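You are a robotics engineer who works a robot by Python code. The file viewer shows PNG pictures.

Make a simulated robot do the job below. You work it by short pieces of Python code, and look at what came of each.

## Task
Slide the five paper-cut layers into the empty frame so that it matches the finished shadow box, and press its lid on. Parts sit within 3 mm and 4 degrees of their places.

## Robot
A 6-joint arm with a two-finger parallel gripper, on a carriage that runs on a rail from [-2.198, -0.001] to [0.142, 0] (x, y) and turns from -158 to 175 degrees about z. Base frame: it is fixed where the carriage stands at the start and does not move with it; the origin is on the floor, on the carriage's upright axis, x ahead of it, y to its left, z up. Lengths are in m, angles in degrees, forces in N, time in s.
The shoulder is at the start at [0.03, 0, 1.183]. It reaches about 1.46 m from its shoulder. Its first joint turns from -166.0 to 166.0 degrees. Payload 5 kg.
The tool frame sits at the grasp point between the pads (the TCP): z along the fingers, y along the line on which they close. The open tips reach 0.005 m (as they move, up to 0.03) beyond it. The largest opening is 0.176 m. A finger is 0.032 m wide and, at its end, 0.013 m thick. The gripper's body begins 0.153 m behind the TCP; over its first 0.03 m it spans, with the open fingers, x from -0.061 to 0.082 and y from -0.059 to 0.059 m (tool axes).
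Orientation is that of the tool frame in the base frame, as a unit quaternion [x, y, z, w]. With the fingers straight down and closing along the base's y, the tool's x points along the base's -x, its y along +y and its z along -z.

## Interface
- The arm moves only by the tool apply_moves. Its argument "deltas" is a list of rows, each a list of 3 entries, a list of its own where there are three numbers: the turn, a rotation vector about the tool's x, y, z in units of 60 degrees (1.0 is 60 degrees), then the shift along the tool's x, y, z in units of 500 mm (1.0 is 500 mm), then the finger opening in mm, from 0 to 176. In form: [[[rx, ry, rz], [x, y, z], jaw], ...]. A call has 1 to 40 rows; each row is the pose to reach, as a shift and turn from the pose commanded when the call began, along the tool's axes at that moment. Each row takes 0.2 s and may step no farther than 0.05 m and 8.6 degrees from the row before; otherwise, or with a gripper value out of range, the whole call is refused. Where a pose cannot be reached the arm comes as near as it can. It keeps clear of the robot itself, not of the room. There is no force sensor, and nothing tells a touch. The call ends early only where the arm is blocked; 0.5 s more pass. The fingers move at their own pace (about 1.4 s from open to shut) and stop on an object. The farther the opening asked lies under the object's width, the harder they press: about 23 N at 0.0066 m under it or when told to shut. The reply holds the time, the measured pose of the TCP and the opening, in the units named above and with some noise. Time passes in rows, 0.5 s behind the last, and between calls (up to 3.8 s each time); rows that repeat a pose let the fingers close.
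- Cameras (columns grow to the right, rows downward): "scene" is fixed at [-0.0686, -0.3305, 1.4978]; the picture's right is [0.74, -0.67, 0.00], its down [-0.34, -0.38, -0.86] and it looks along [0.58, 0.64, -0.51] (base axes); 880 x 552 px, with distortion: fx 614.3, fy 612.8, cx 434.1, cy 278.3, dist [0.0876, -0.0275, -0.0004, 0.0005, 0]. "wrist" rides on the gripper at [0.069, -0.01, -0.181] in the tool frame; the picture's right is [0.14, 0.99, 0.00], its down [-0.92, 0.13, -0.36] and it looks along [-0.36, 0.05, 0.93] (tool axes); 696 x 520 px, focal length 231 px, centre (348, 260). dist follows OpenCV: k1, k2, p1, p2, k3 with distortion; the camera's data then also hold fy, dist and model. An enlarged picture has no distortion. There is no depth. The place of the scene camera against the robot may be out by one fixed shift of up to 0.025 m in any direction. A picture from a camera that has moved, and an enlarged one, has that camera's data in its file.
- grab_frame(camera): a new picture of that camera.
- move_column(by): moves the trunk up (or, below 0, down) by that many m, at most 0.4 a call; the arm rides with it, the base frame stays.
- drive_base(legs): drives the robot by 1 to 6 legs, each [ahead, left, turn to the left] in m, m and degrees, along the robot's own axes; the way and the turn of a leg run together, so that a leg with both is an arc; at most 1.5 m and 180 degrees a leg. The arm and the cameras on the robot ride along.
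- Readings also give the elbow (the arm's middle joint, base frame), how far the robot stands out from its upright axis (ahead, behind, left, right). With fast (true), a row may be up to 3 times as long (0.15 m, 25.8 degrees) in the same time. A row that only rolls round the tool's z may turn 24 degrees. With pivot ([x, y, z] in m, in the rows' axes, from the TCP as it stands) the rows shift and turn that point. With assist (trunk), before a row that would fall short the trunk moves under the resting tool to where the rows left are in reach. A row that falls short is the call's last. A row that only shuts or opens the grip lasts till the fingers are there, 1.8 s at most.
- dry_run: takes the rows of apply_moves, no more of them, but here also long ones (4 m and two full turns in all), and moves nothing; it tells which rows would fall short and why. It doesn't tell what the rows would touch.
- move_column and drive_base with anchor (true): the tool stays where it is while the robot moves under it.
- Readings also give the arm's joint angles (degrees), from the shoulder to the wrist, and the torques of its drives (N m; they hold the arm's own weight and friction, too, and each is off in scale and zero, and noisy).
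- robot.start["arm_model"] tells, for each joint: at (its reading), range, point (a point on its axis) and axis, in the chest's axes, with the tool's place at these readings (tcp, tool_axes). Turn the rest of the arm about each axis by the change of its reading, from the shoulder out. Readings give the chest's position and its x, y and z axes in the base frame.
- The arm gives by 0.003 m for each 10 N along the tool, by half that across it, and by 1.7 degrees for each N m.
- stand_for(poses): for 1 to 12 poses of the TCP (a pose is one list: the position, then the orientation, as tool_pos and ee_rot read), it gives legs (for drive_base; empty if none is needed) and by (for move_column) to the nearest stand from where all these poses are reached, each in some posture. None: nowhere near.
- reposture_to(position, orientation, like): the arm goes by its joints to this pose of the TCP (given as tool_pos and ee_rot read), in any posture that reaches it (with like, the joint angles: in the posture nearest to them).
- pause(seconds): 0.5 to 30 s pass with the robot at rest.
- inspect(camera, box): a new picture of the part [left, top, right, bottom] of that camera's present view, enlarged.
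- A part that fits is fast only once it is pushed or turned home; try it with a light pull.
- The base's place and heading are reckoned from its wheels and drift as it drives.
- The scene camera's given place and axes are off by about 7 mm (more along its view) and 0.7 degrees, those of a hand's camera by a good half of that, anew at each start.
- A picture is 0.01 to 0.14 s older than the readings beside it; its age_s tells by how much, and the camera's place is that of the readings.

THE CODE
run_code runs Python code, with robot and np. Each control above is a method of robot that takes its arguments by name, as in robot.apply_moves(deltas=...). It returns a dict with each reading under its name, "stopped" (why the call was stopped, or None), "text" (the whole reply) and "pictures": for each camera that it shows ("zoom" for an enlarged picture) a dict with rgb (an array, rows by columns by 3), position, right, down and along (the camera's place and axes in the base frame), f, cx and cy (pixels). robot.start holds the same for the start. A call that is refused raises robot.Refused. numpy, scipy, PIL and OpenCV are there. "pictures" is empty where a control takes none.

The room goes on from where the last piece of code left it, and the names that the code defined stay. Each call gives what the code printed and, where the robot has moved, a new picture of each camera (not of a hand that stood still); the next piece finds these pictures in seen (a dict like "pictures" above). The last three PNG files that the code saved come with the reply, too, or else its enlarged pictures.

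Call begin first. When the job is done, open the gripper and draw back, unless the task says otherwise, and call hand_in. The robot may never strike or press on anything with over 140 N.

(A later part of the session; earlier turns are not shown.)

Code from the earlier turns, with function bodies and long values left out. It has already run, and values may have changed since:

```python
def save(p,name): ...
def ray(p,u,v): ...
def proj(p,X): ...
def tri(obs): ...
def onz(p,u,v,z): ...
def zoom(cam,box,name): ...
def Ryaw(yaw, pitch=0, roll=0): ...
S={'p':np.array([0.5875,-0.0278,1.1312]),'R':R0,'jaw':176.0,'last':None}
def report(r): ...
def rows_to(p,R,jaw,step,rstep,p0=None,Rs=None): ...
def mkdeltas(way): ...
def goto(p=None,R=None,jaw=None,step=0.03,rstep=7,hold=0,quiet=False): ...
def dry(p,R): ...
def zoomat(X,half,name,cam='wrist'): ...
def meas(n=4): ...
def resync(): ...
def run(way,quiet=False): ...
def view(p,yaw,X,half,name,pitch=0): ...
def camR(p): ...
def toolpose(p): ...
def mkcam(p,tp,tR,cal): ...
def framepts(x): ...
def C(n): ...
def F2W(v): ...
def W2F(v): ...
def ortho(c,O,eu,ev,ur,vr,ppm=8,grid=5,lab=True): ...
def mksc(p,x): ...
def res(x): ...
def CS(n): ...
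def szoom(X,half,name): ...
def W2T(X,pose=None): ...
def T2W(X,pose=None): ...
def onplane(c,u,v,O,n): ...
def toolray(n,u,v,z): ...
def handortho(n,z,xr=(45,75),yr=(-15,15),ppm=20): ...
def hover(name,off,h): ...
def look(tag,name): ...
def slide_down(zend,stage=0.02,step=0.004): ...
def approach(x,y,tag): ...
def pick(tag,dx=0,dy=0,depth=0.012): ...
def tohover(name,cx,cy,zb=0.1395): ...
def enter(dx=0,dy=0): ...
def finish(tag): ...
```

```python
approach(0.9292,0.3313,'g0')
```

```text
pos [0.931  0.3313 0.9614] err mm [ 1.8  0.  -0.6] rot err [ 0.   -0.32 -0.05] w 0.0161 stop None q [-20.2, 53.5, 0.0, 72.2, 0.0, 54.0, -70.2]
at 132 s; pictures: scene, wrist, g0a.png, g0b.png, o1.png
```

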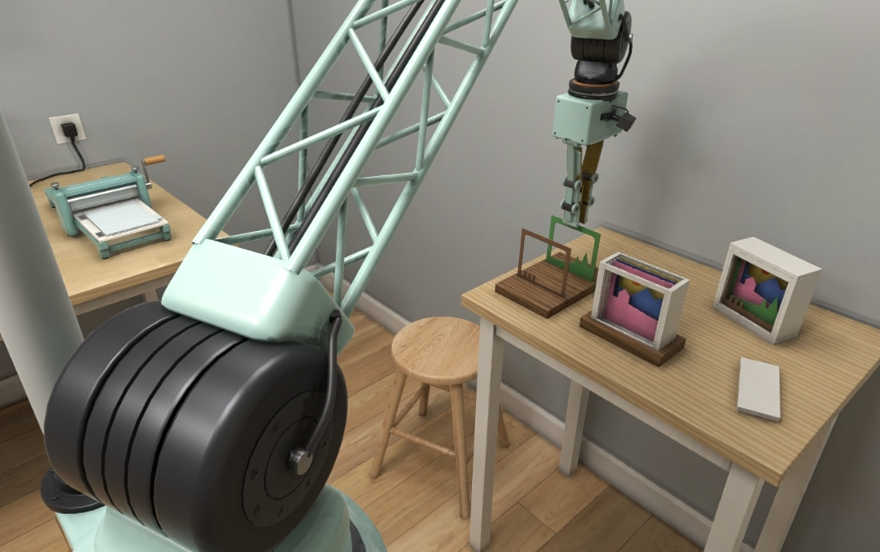

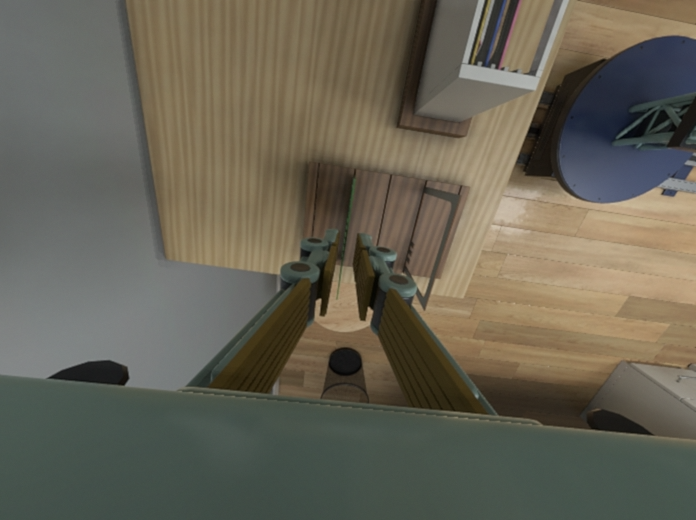

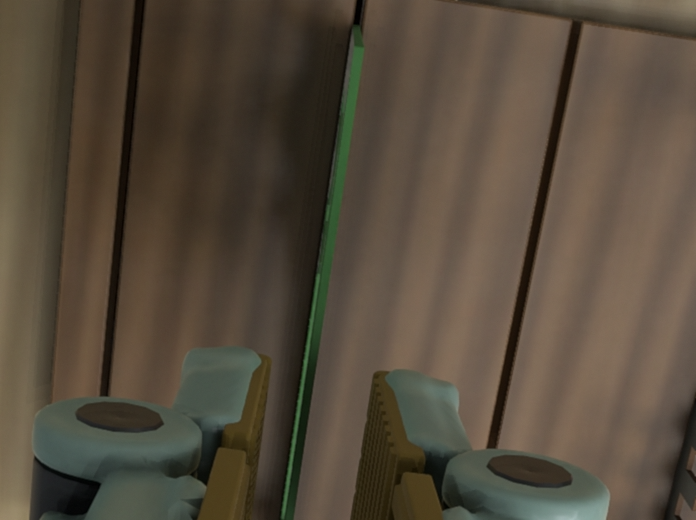

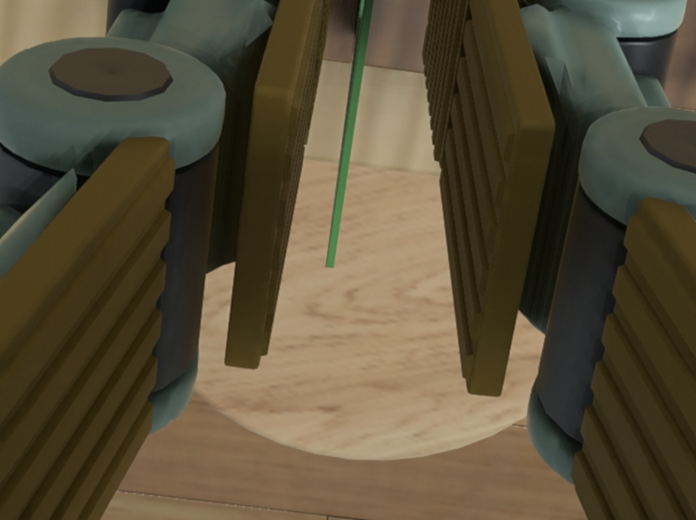

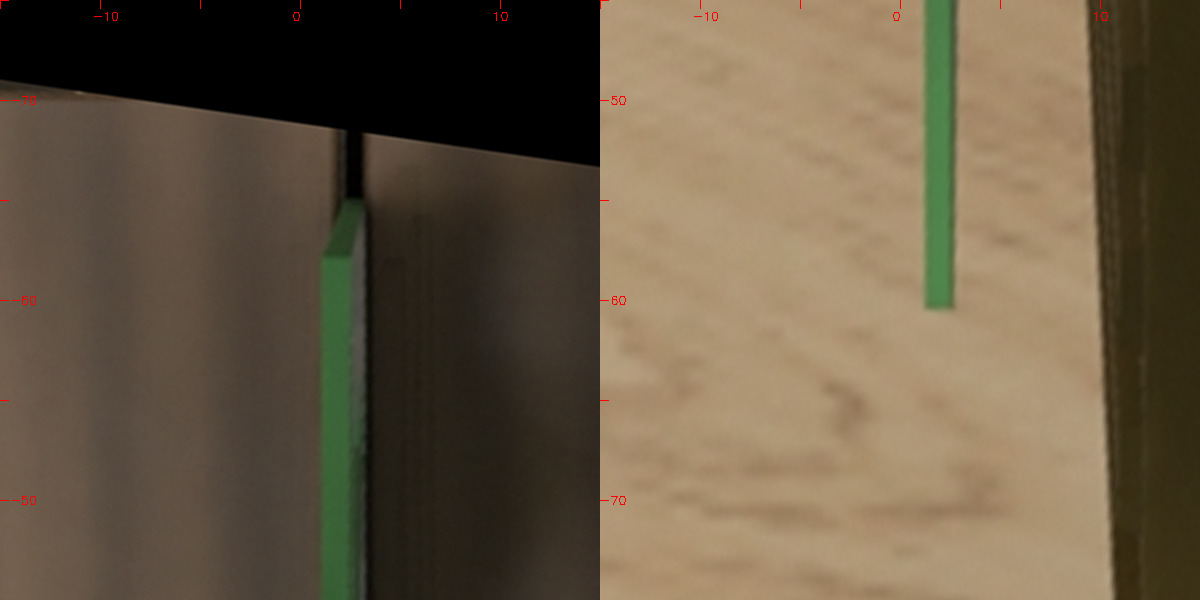

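```python
pick('gr1',dx=-0.0007,dy=-0.0005)
```

```text
pos [0.9278 0.3299 0.9447] err mm [-0.7 -0.9  0.7] rot err [ 0.16 -0.16 -0.21] w 0.0014 stop None q [-20.2, 54.3, 0.0, 72.8, 0.0, 52.7, -70.1]
pos [0.9281 0.3301 1.1106] err mm [-0.4 -0.7  0.6] rot err [ 0.08 -0.08 -0.13] w 0.0014 stop None q [-20.2, 47.2, 0.0, 66.5, 0.0, 66.1, -70.3]
at 137 s; pictures: scene, wrist, gr1w.png, gr1s.png, o1.png
```

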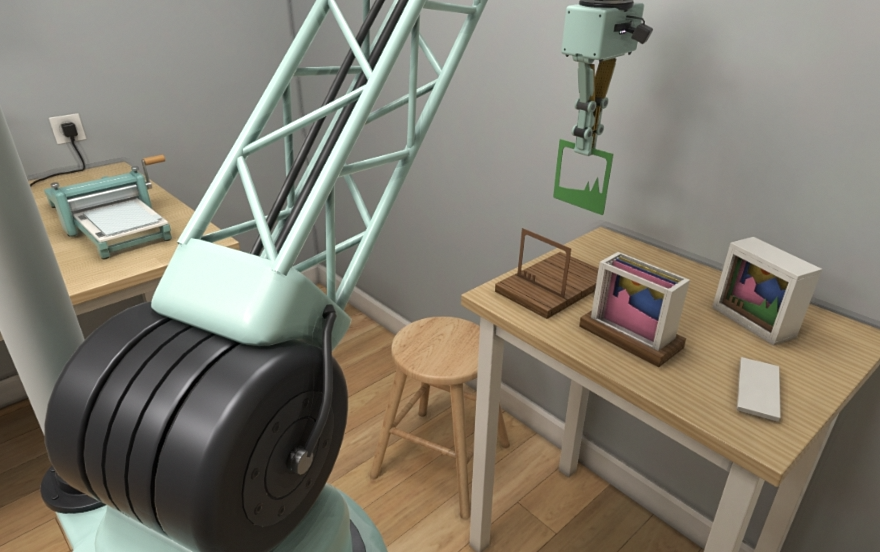

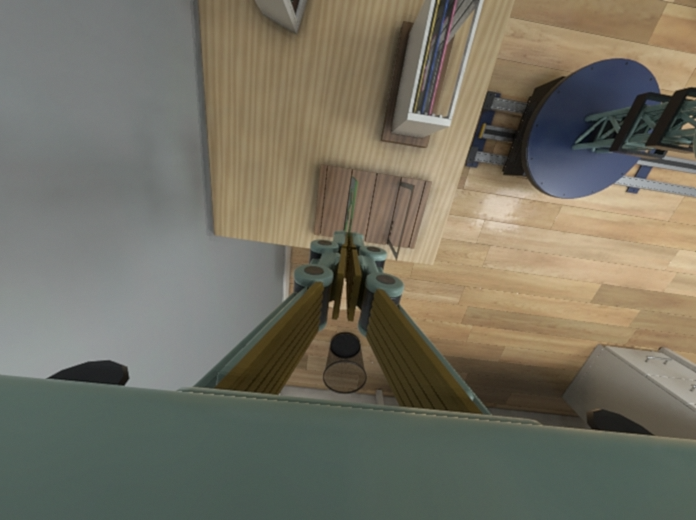

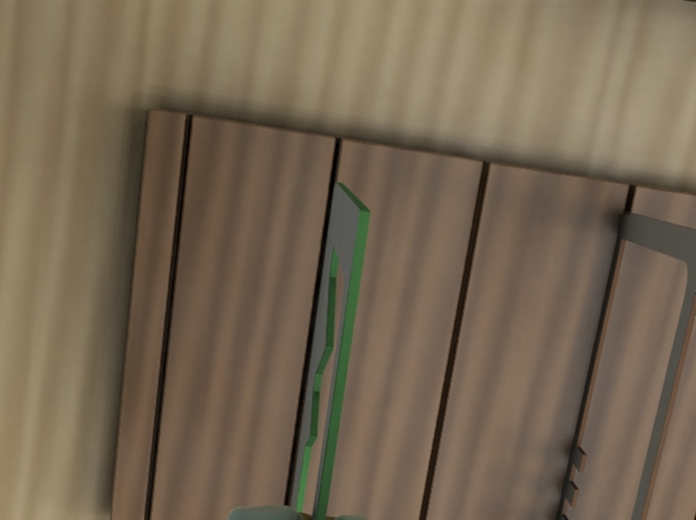

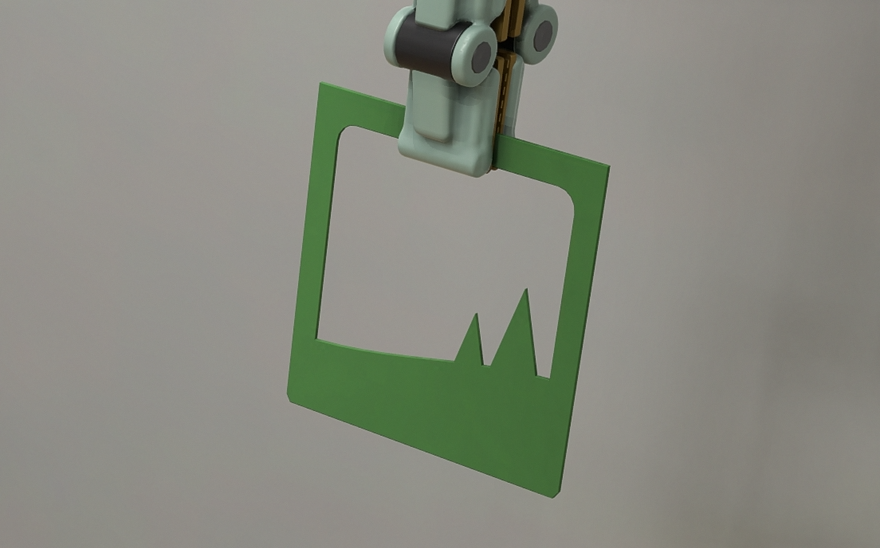

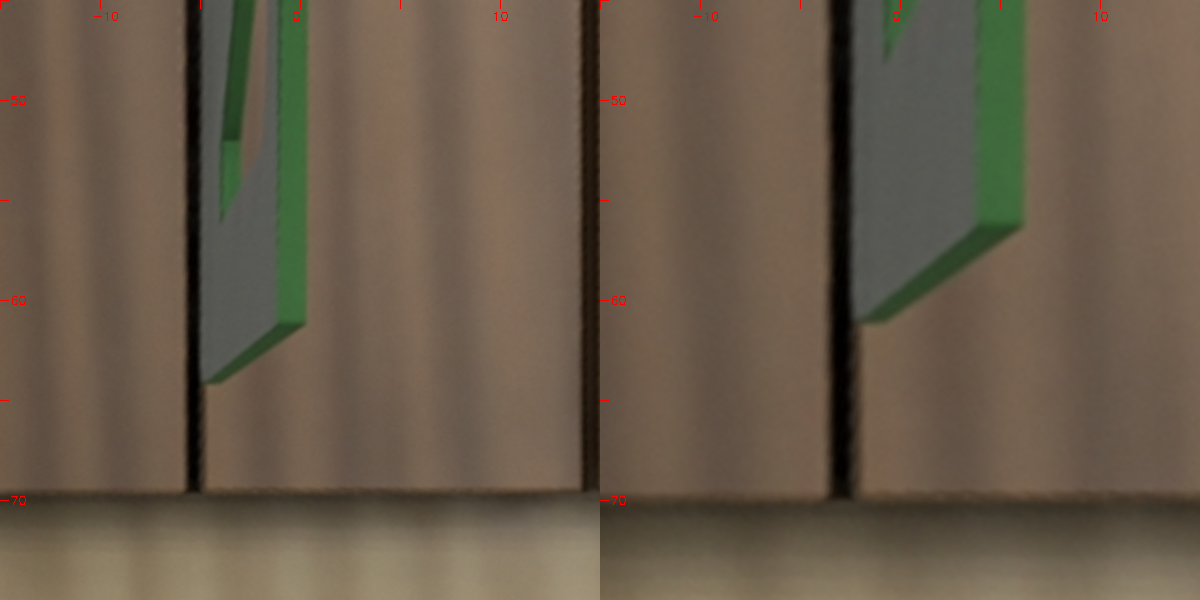

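```python
tohover('green',61.1,-1.4)
look('gr2','green')
```

```text
pos [0.8296 0.1196 1.0887] err mm [-0.7 -0.1  0.5] rot err [ 0.16 -0.32 -0.04] w 0.0014 stop None q [-8.5, 35.6, 0.0, 93.7, 0.1, 50.3, -82.0]
at 141 s; pictures: scene, wrist, gr2w.png, gr2s.png, gr2o.png
```

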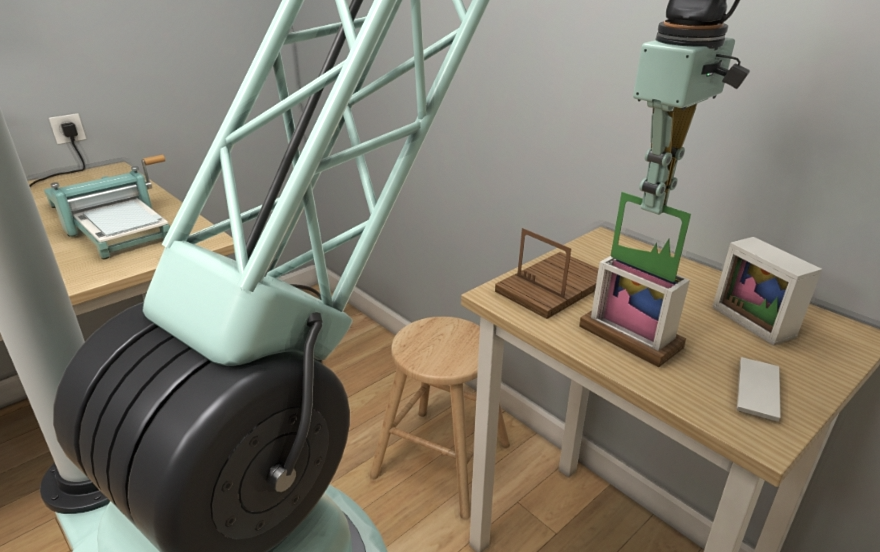

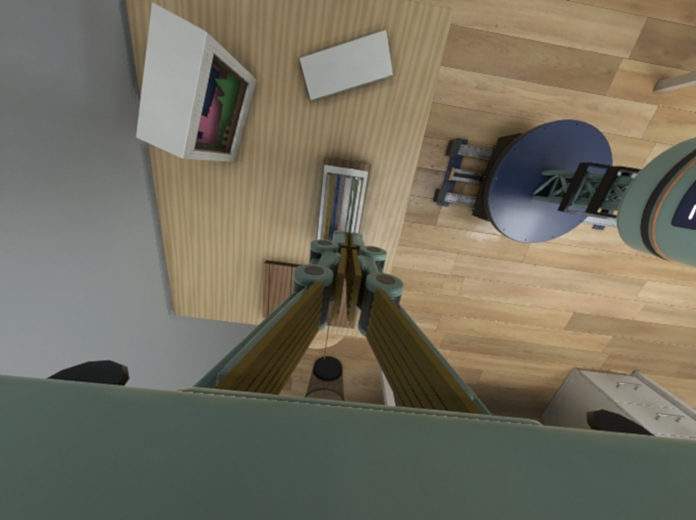

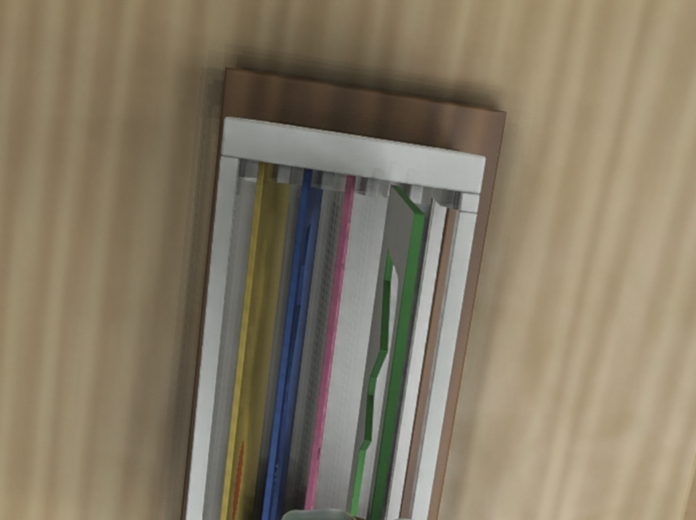

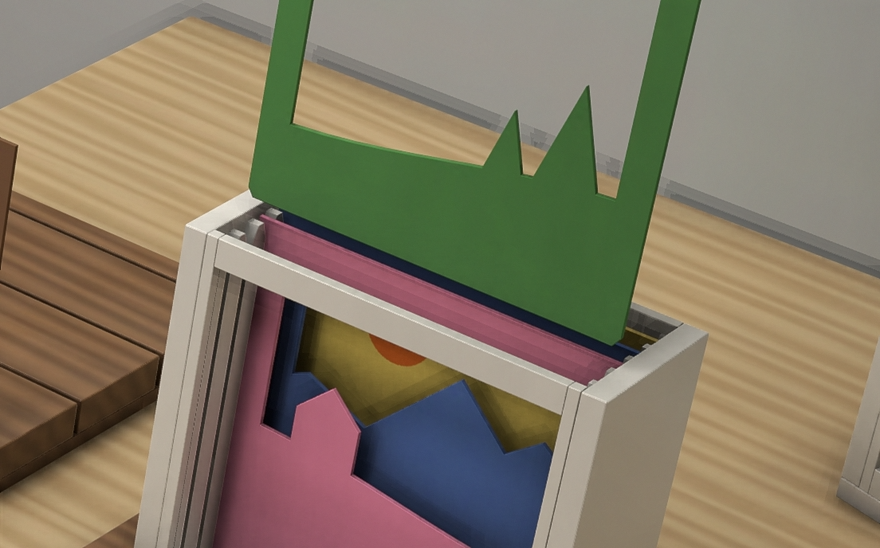

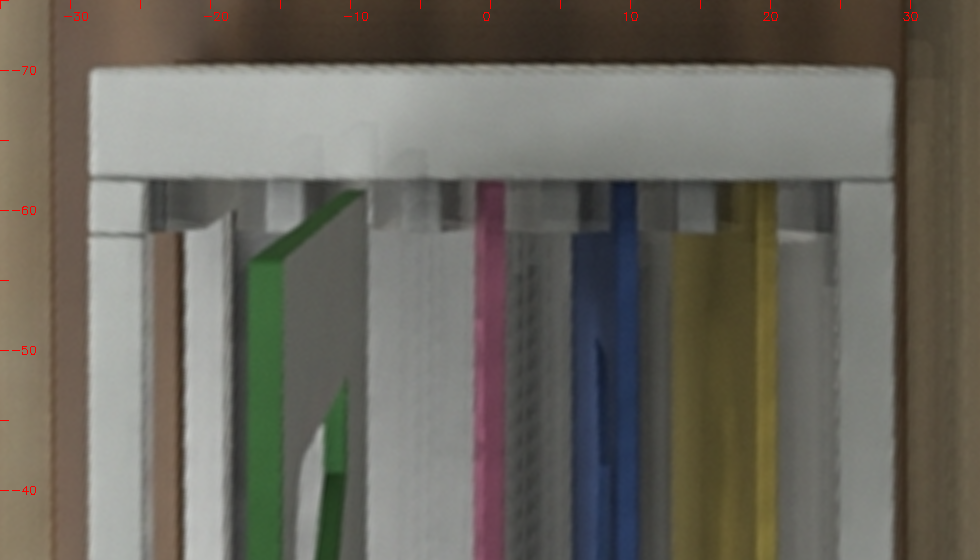

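```python
enter(dx=0.0001,dy=-0.0003)
look('gr3','green')
```

```text
[0.0, -64.58, -0.67, -20.81, 0.04, -0.3, 0.21] [ 0.6  0.2 -0.3]
pos [0.8312 0.1197 1.0662] err mm [0.8 0.3 0. ] rot err [ 0.08 -0.24 -0.04] w 0.0014 stop None q [-8.4, 36.8, 0.0, 94.6, 0.1, 48.4, -82.1]
[0.35, -65.31, -0.61, -20.18, -0.1, -0.43, 0.33]
at 145 s; pictures: scene, wrist, gr3w.png, gr3s.png, gr3o.png
```

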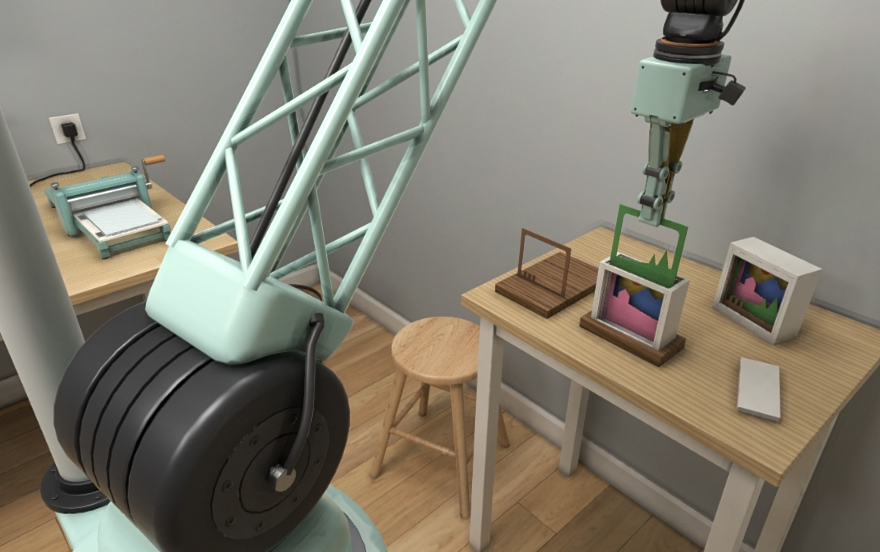

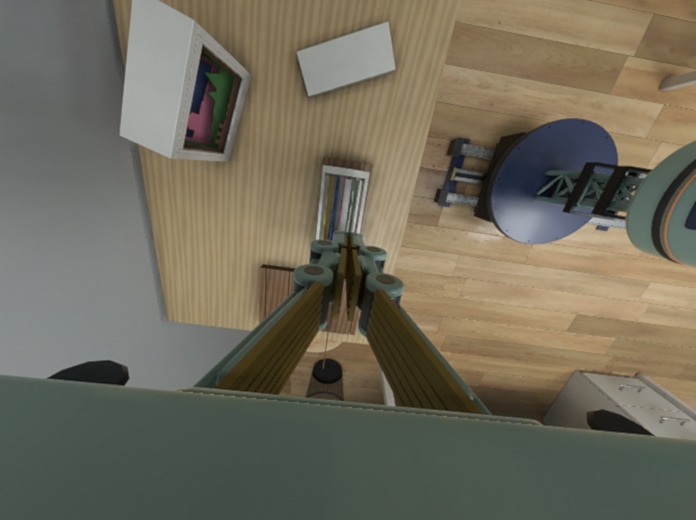

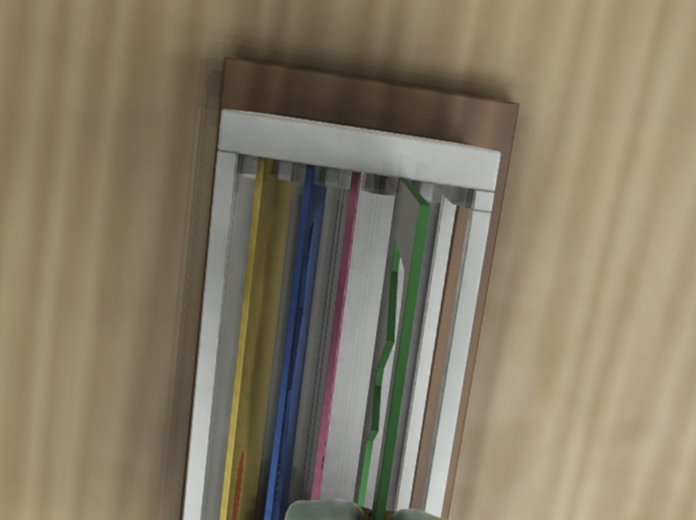

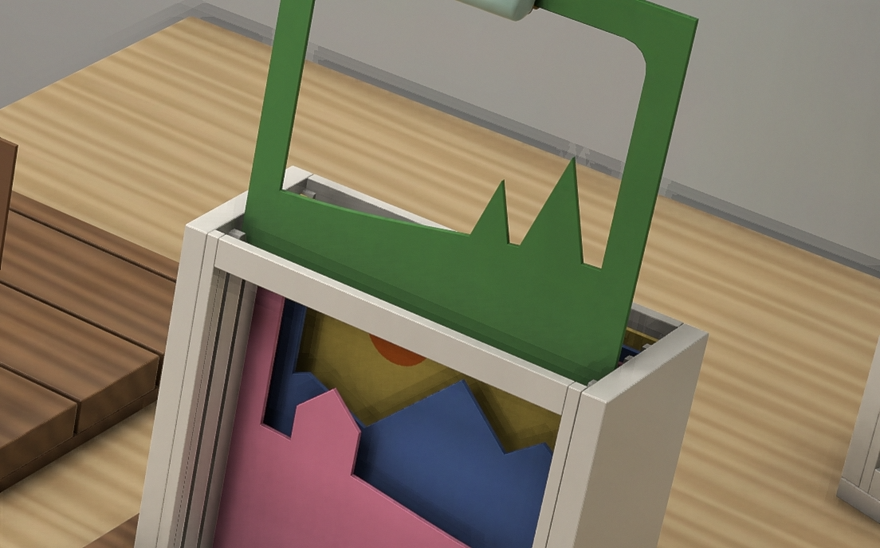

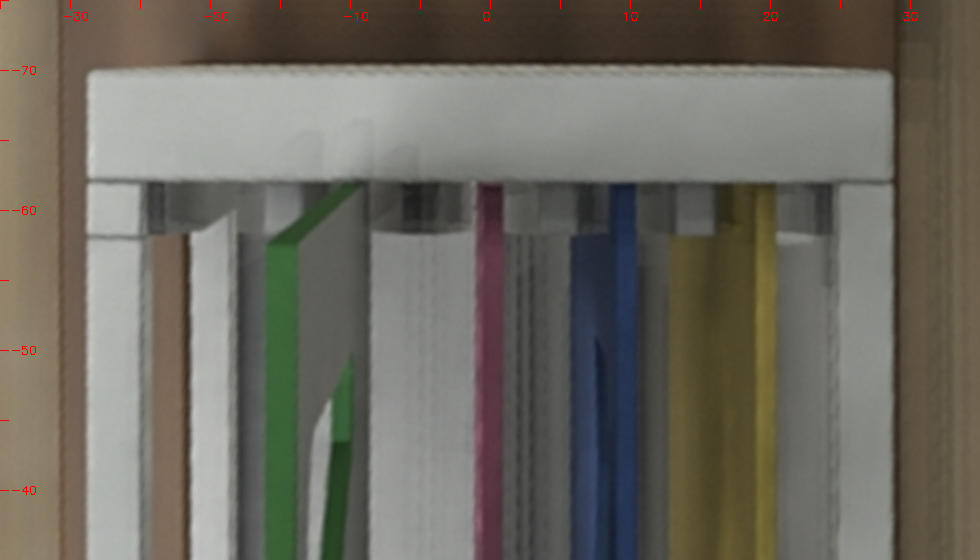

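```python
goto(S['p']+[0.0004,0,-0.012],step=0.003,quiet=True)
finish('gr4')
```

```text
1.0342 [0.4 0.9 1.4] [-0.38, -65.83, -0.78, -19.71, 0.08, -0.4, 0.16] 0.0014
1.0142 [-0.6  1.6  0.1] [1.14, -67.2, -0.42, -18.72, -0.37, -0.35, 0.44] 0.0014
0.9942 [ 0.7  0.1 -0.7] [0.31, -67.65, -0.8, -18.05, -0.41, -0.23, 0.36] 0.0014
0.9742 [-0.4  0.4  0.9] [1.66, -67.73, -0.72, -17.53, -0.29, -0.18, 0.28] 0.0014
0.973 [0.5 0.3 1.8] [0.9, -66.77, -0.46, -17.3, -0.21, -0.34, 0.25] 0.0014
pos [0.8305 0.1193 1.0124] err mm [-0.3 -0.1 -0.6] rot err [ 0.08 -0.24 -0.04] w 0.01 stop None q [-8.5, 39.7, 0.0, 96.5, 0.1, 43.6, -82.0]
at 155 s; pictures: scene, wrist, gr4w.png, gr4s.png
```

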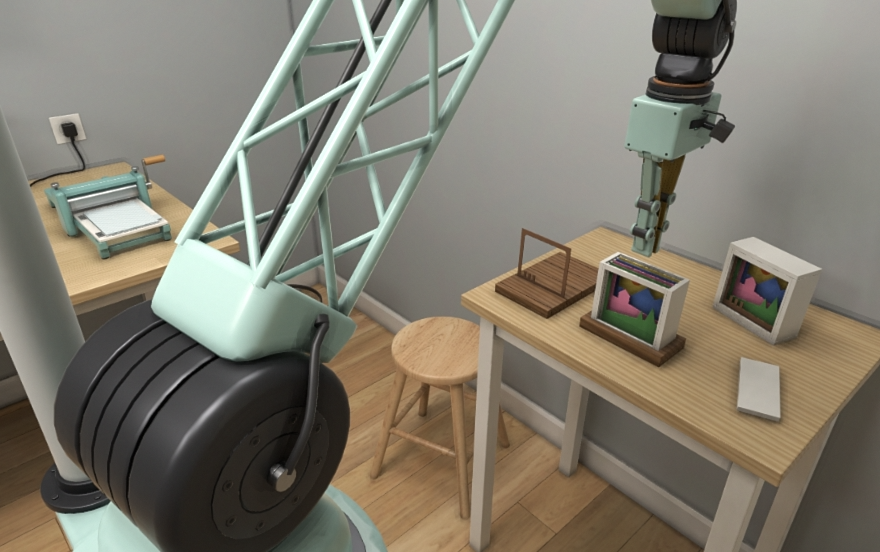

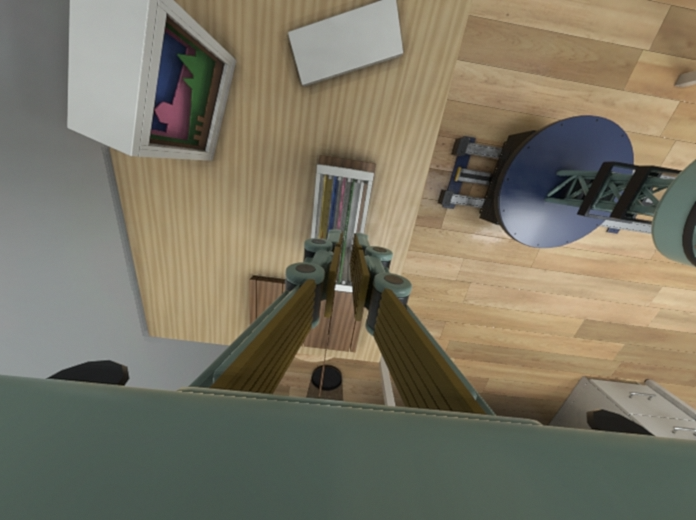

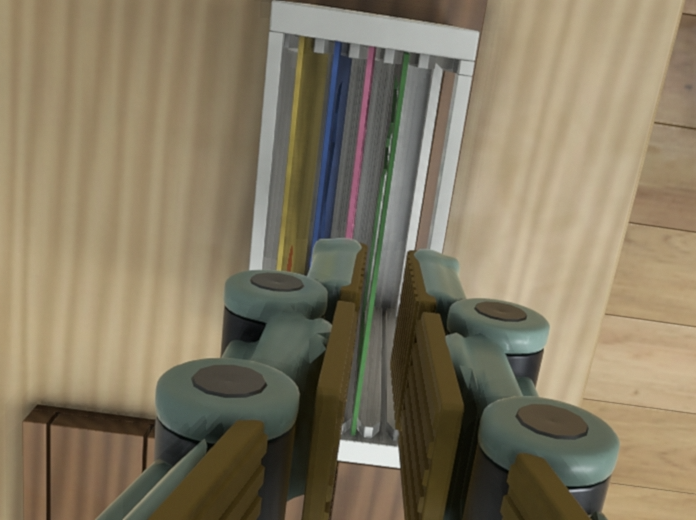

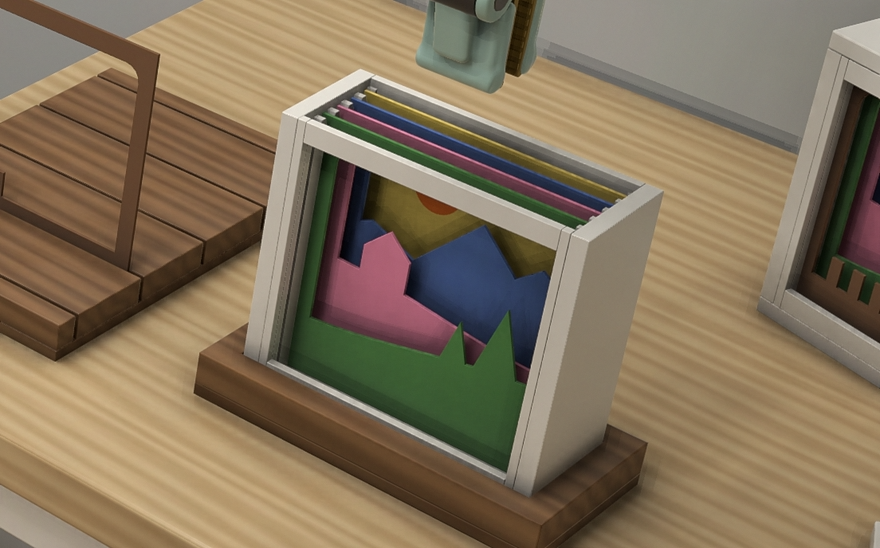

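```python
approach(0.8325,0.3308,'br0')
```

```text
pos [0.8331 0.3304 0.9636] err mm [ 0.6 -0.4  1.6] rot err [ 0.08 -0.24 -0.05] w 0.0158 stop None q [-22.4, 46.6, 0.0, 88.4, 0.0, 44.7, -68.1]
at 159 s; pictures: scene, wrist, br0a.png, br0b.png, o1.png
```

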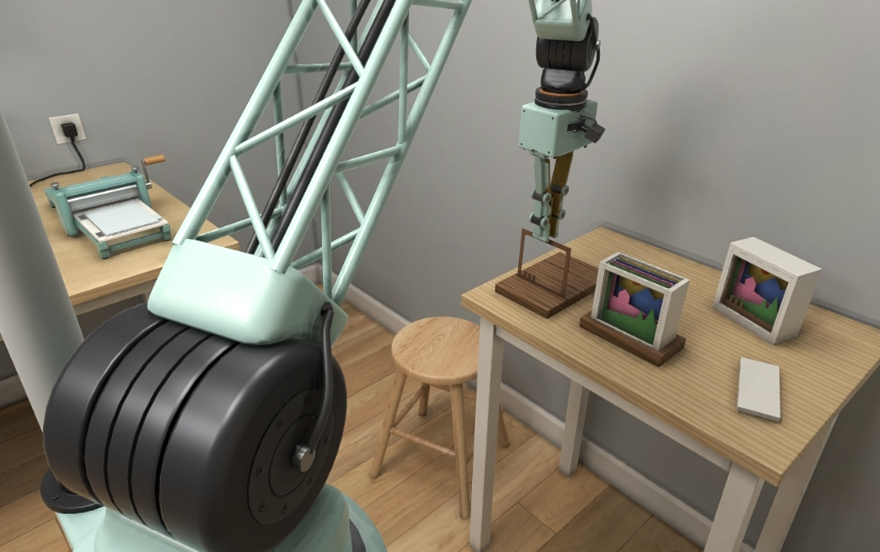

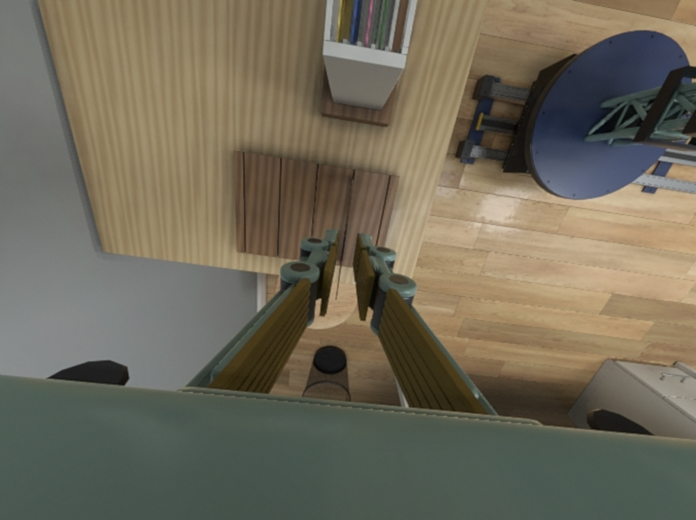

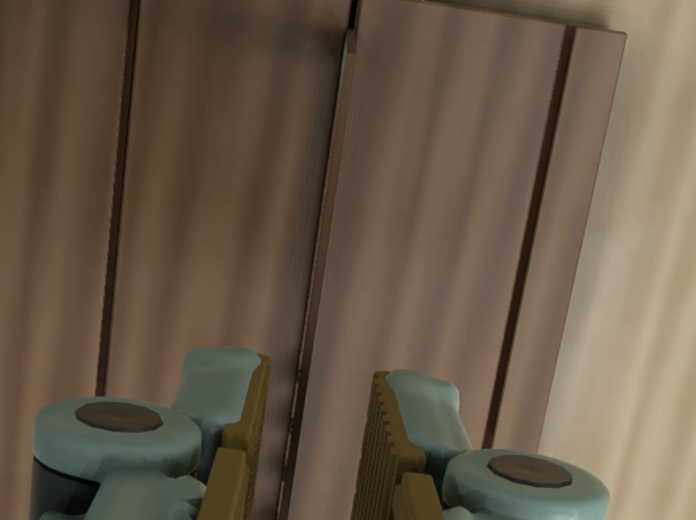

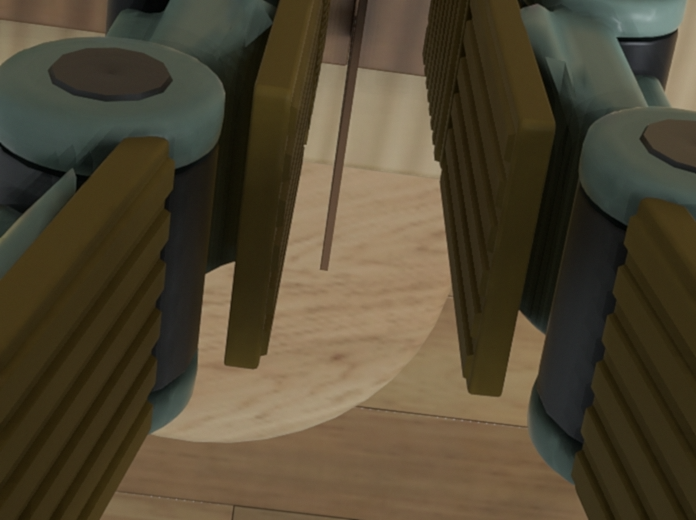

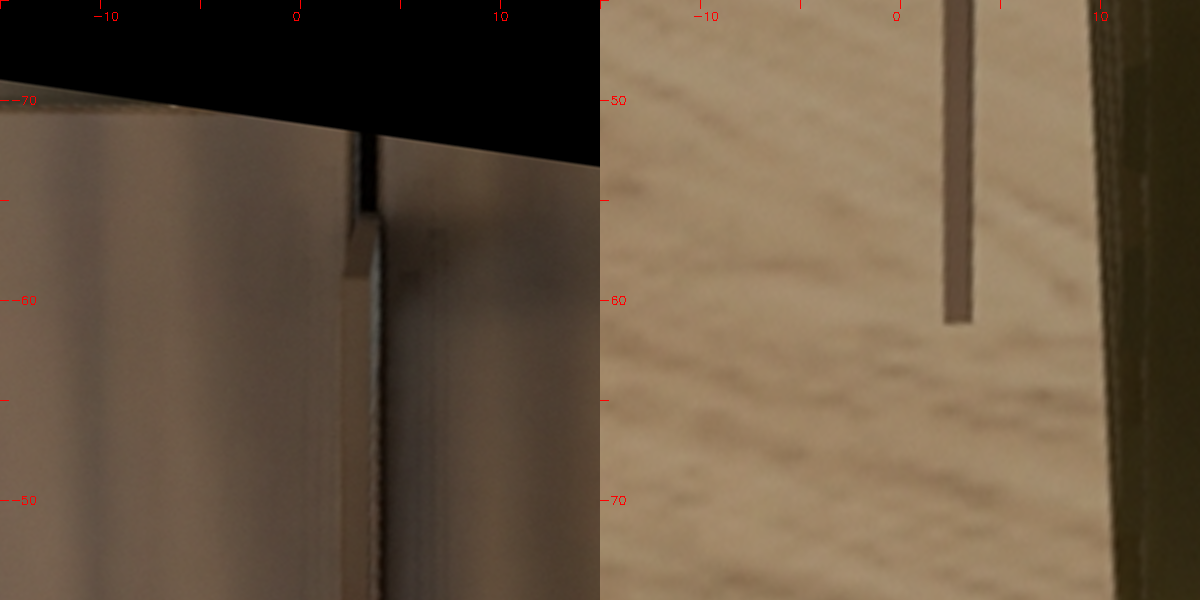

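```python
pick('br1',dx=-0.0003,dy=0.0,depth=0.011)
```

```text
pos [0.8331 0.3309 0.9458] err mm [0.9 0.1 0.8] rot err [ 0.16 -0.16 -0.21] w 0.0012 stop None q [-22.4, 47.6, 0.0, 88.8, 0.0, 43.4, -68.0]
pos [0.8324 0.3308 1.1112] err mm [0.2 0.  1.2] rot err [-0.08 -0.24 -0.13] w 0.0012 stop None q [-22.4, 39.3, 0.0, 83.2, 0.0, 57.4, -68.0]
at 165 s; pictures: scene, wrist, br1w.png, br1s.png, o1.png
```

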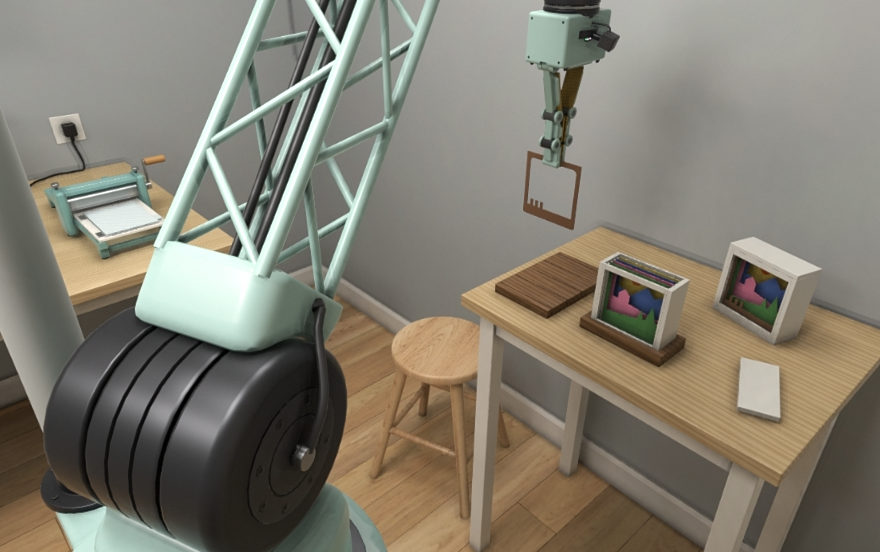

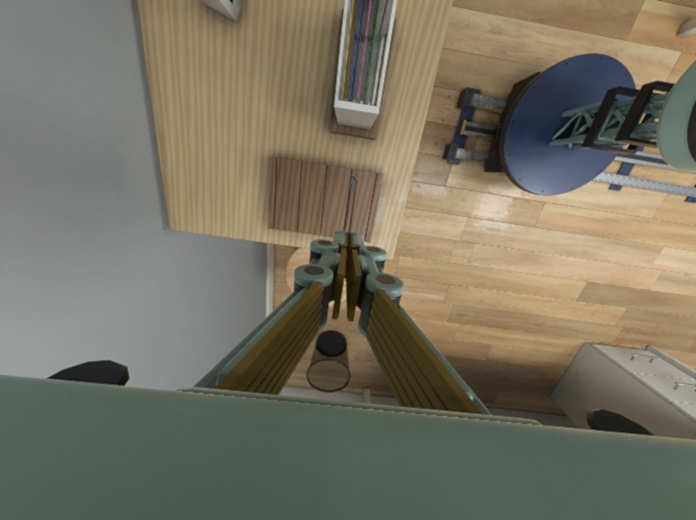

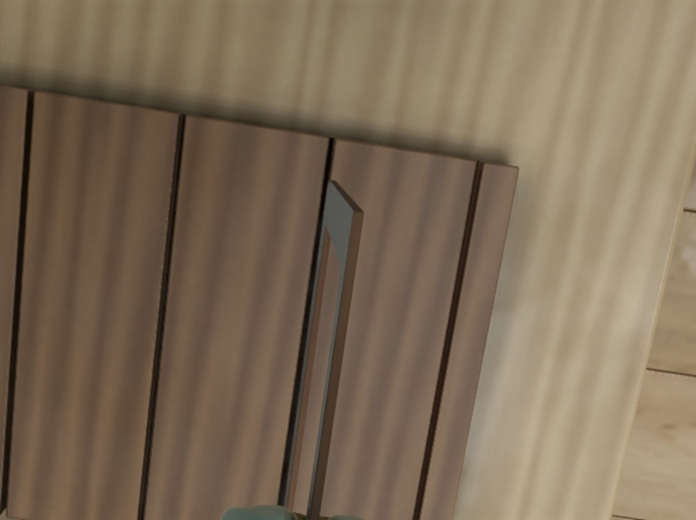

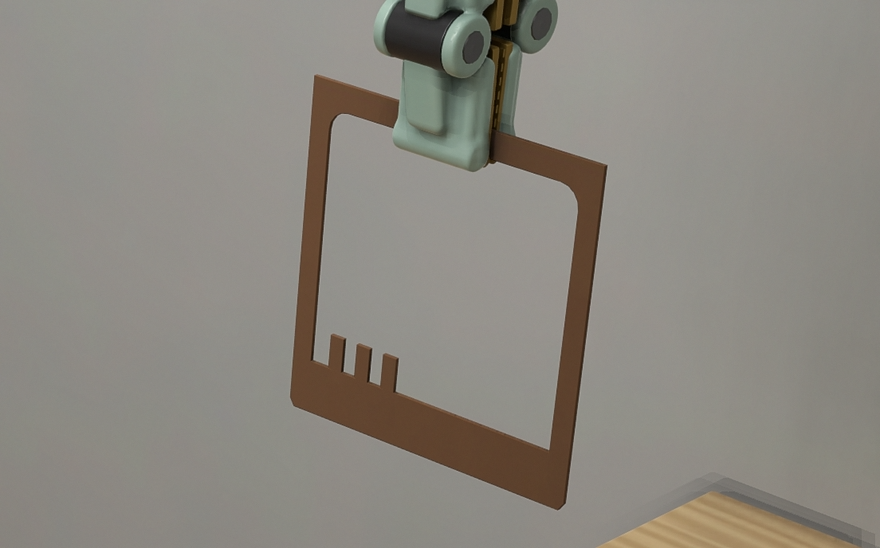

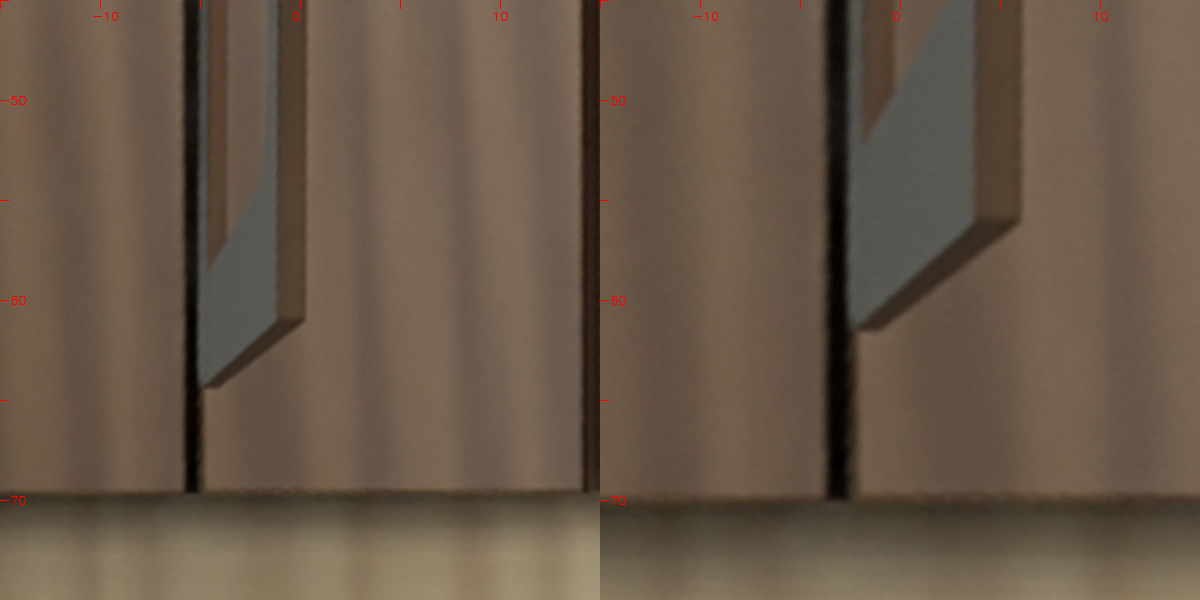

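```python
tohover('brown',61.5,-1.6,zb=0.1405)
look('br2','brown')
```

```text
pos [0.8214 0.1198 1.0897] err mm [ 1.1 -0.2  0.5] rot err [ 0.08 -0.24 -0.04] w 0.0012 stop None q [-8.6, 34.9, 0.0, 95.1, 0.1, 49.8, -81.9]
at 168 s; pictures: scene, wrist, br2w.png, br2s.png, br2o.png
```

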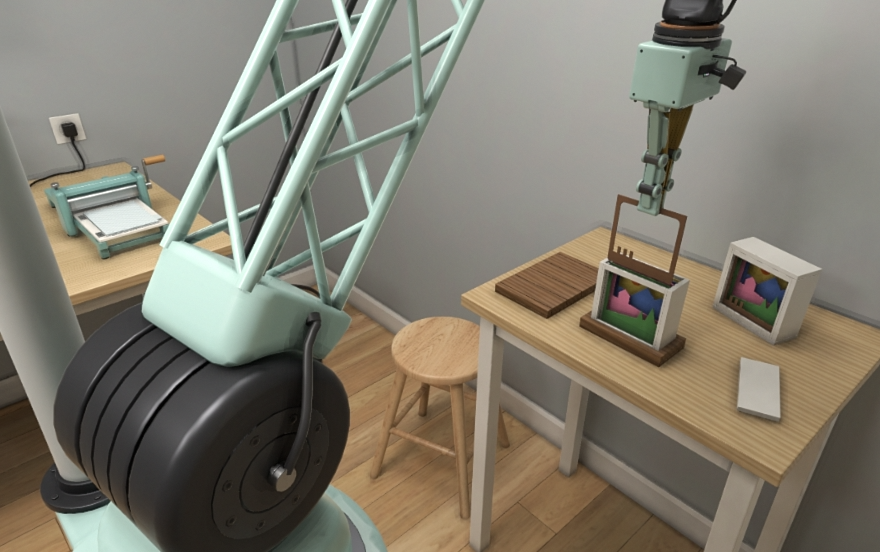

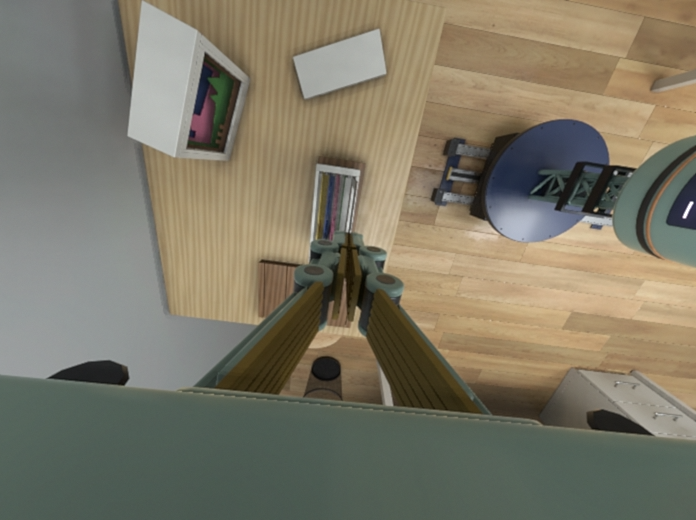

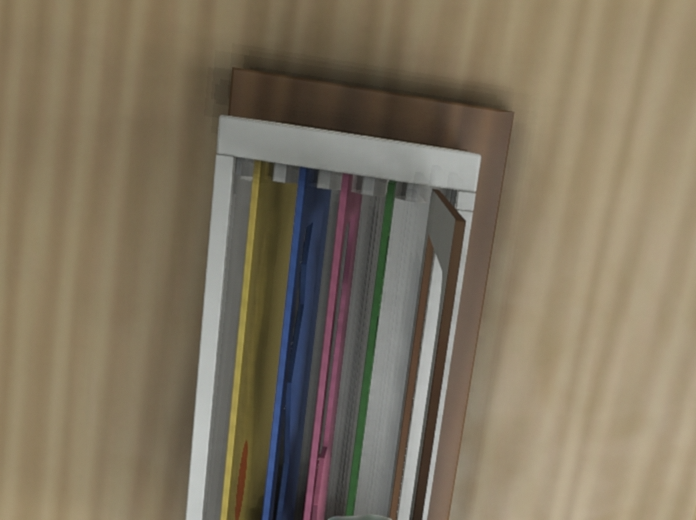

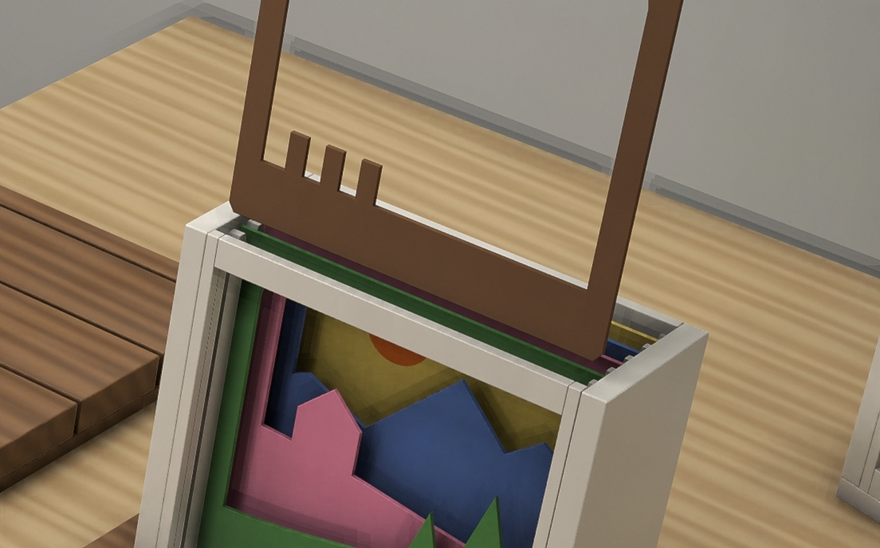

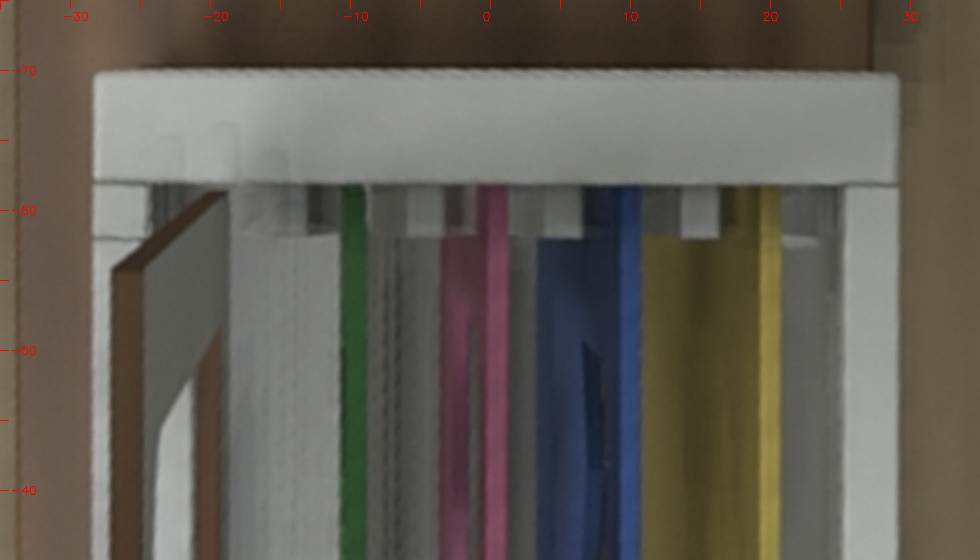

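```python
enter(dx=0.0001,dy=0.0)
look('br3','brown')
```

```text
[-0.48, -62.81, -1.03, -20.41, -0.05, -0.33, 0.34] [ 1.  -0.5  0.7]
pos [0.8209 0.12   1.0677] err mm [ 0.5 -0.   0.5] rot err [ 0.08 -0.24 -0.04] w 0.0012 stop None q [-8.6, 36.0, 0.0, 96.0, 0.1, 47.7, -81.9]
[0.12, -64.86, -0.17, -20.09, 0.0, -0.41, 0.32]
at 173 s; pictures: scene, wrist, br3w.png, br3s.png, br3o.png
```

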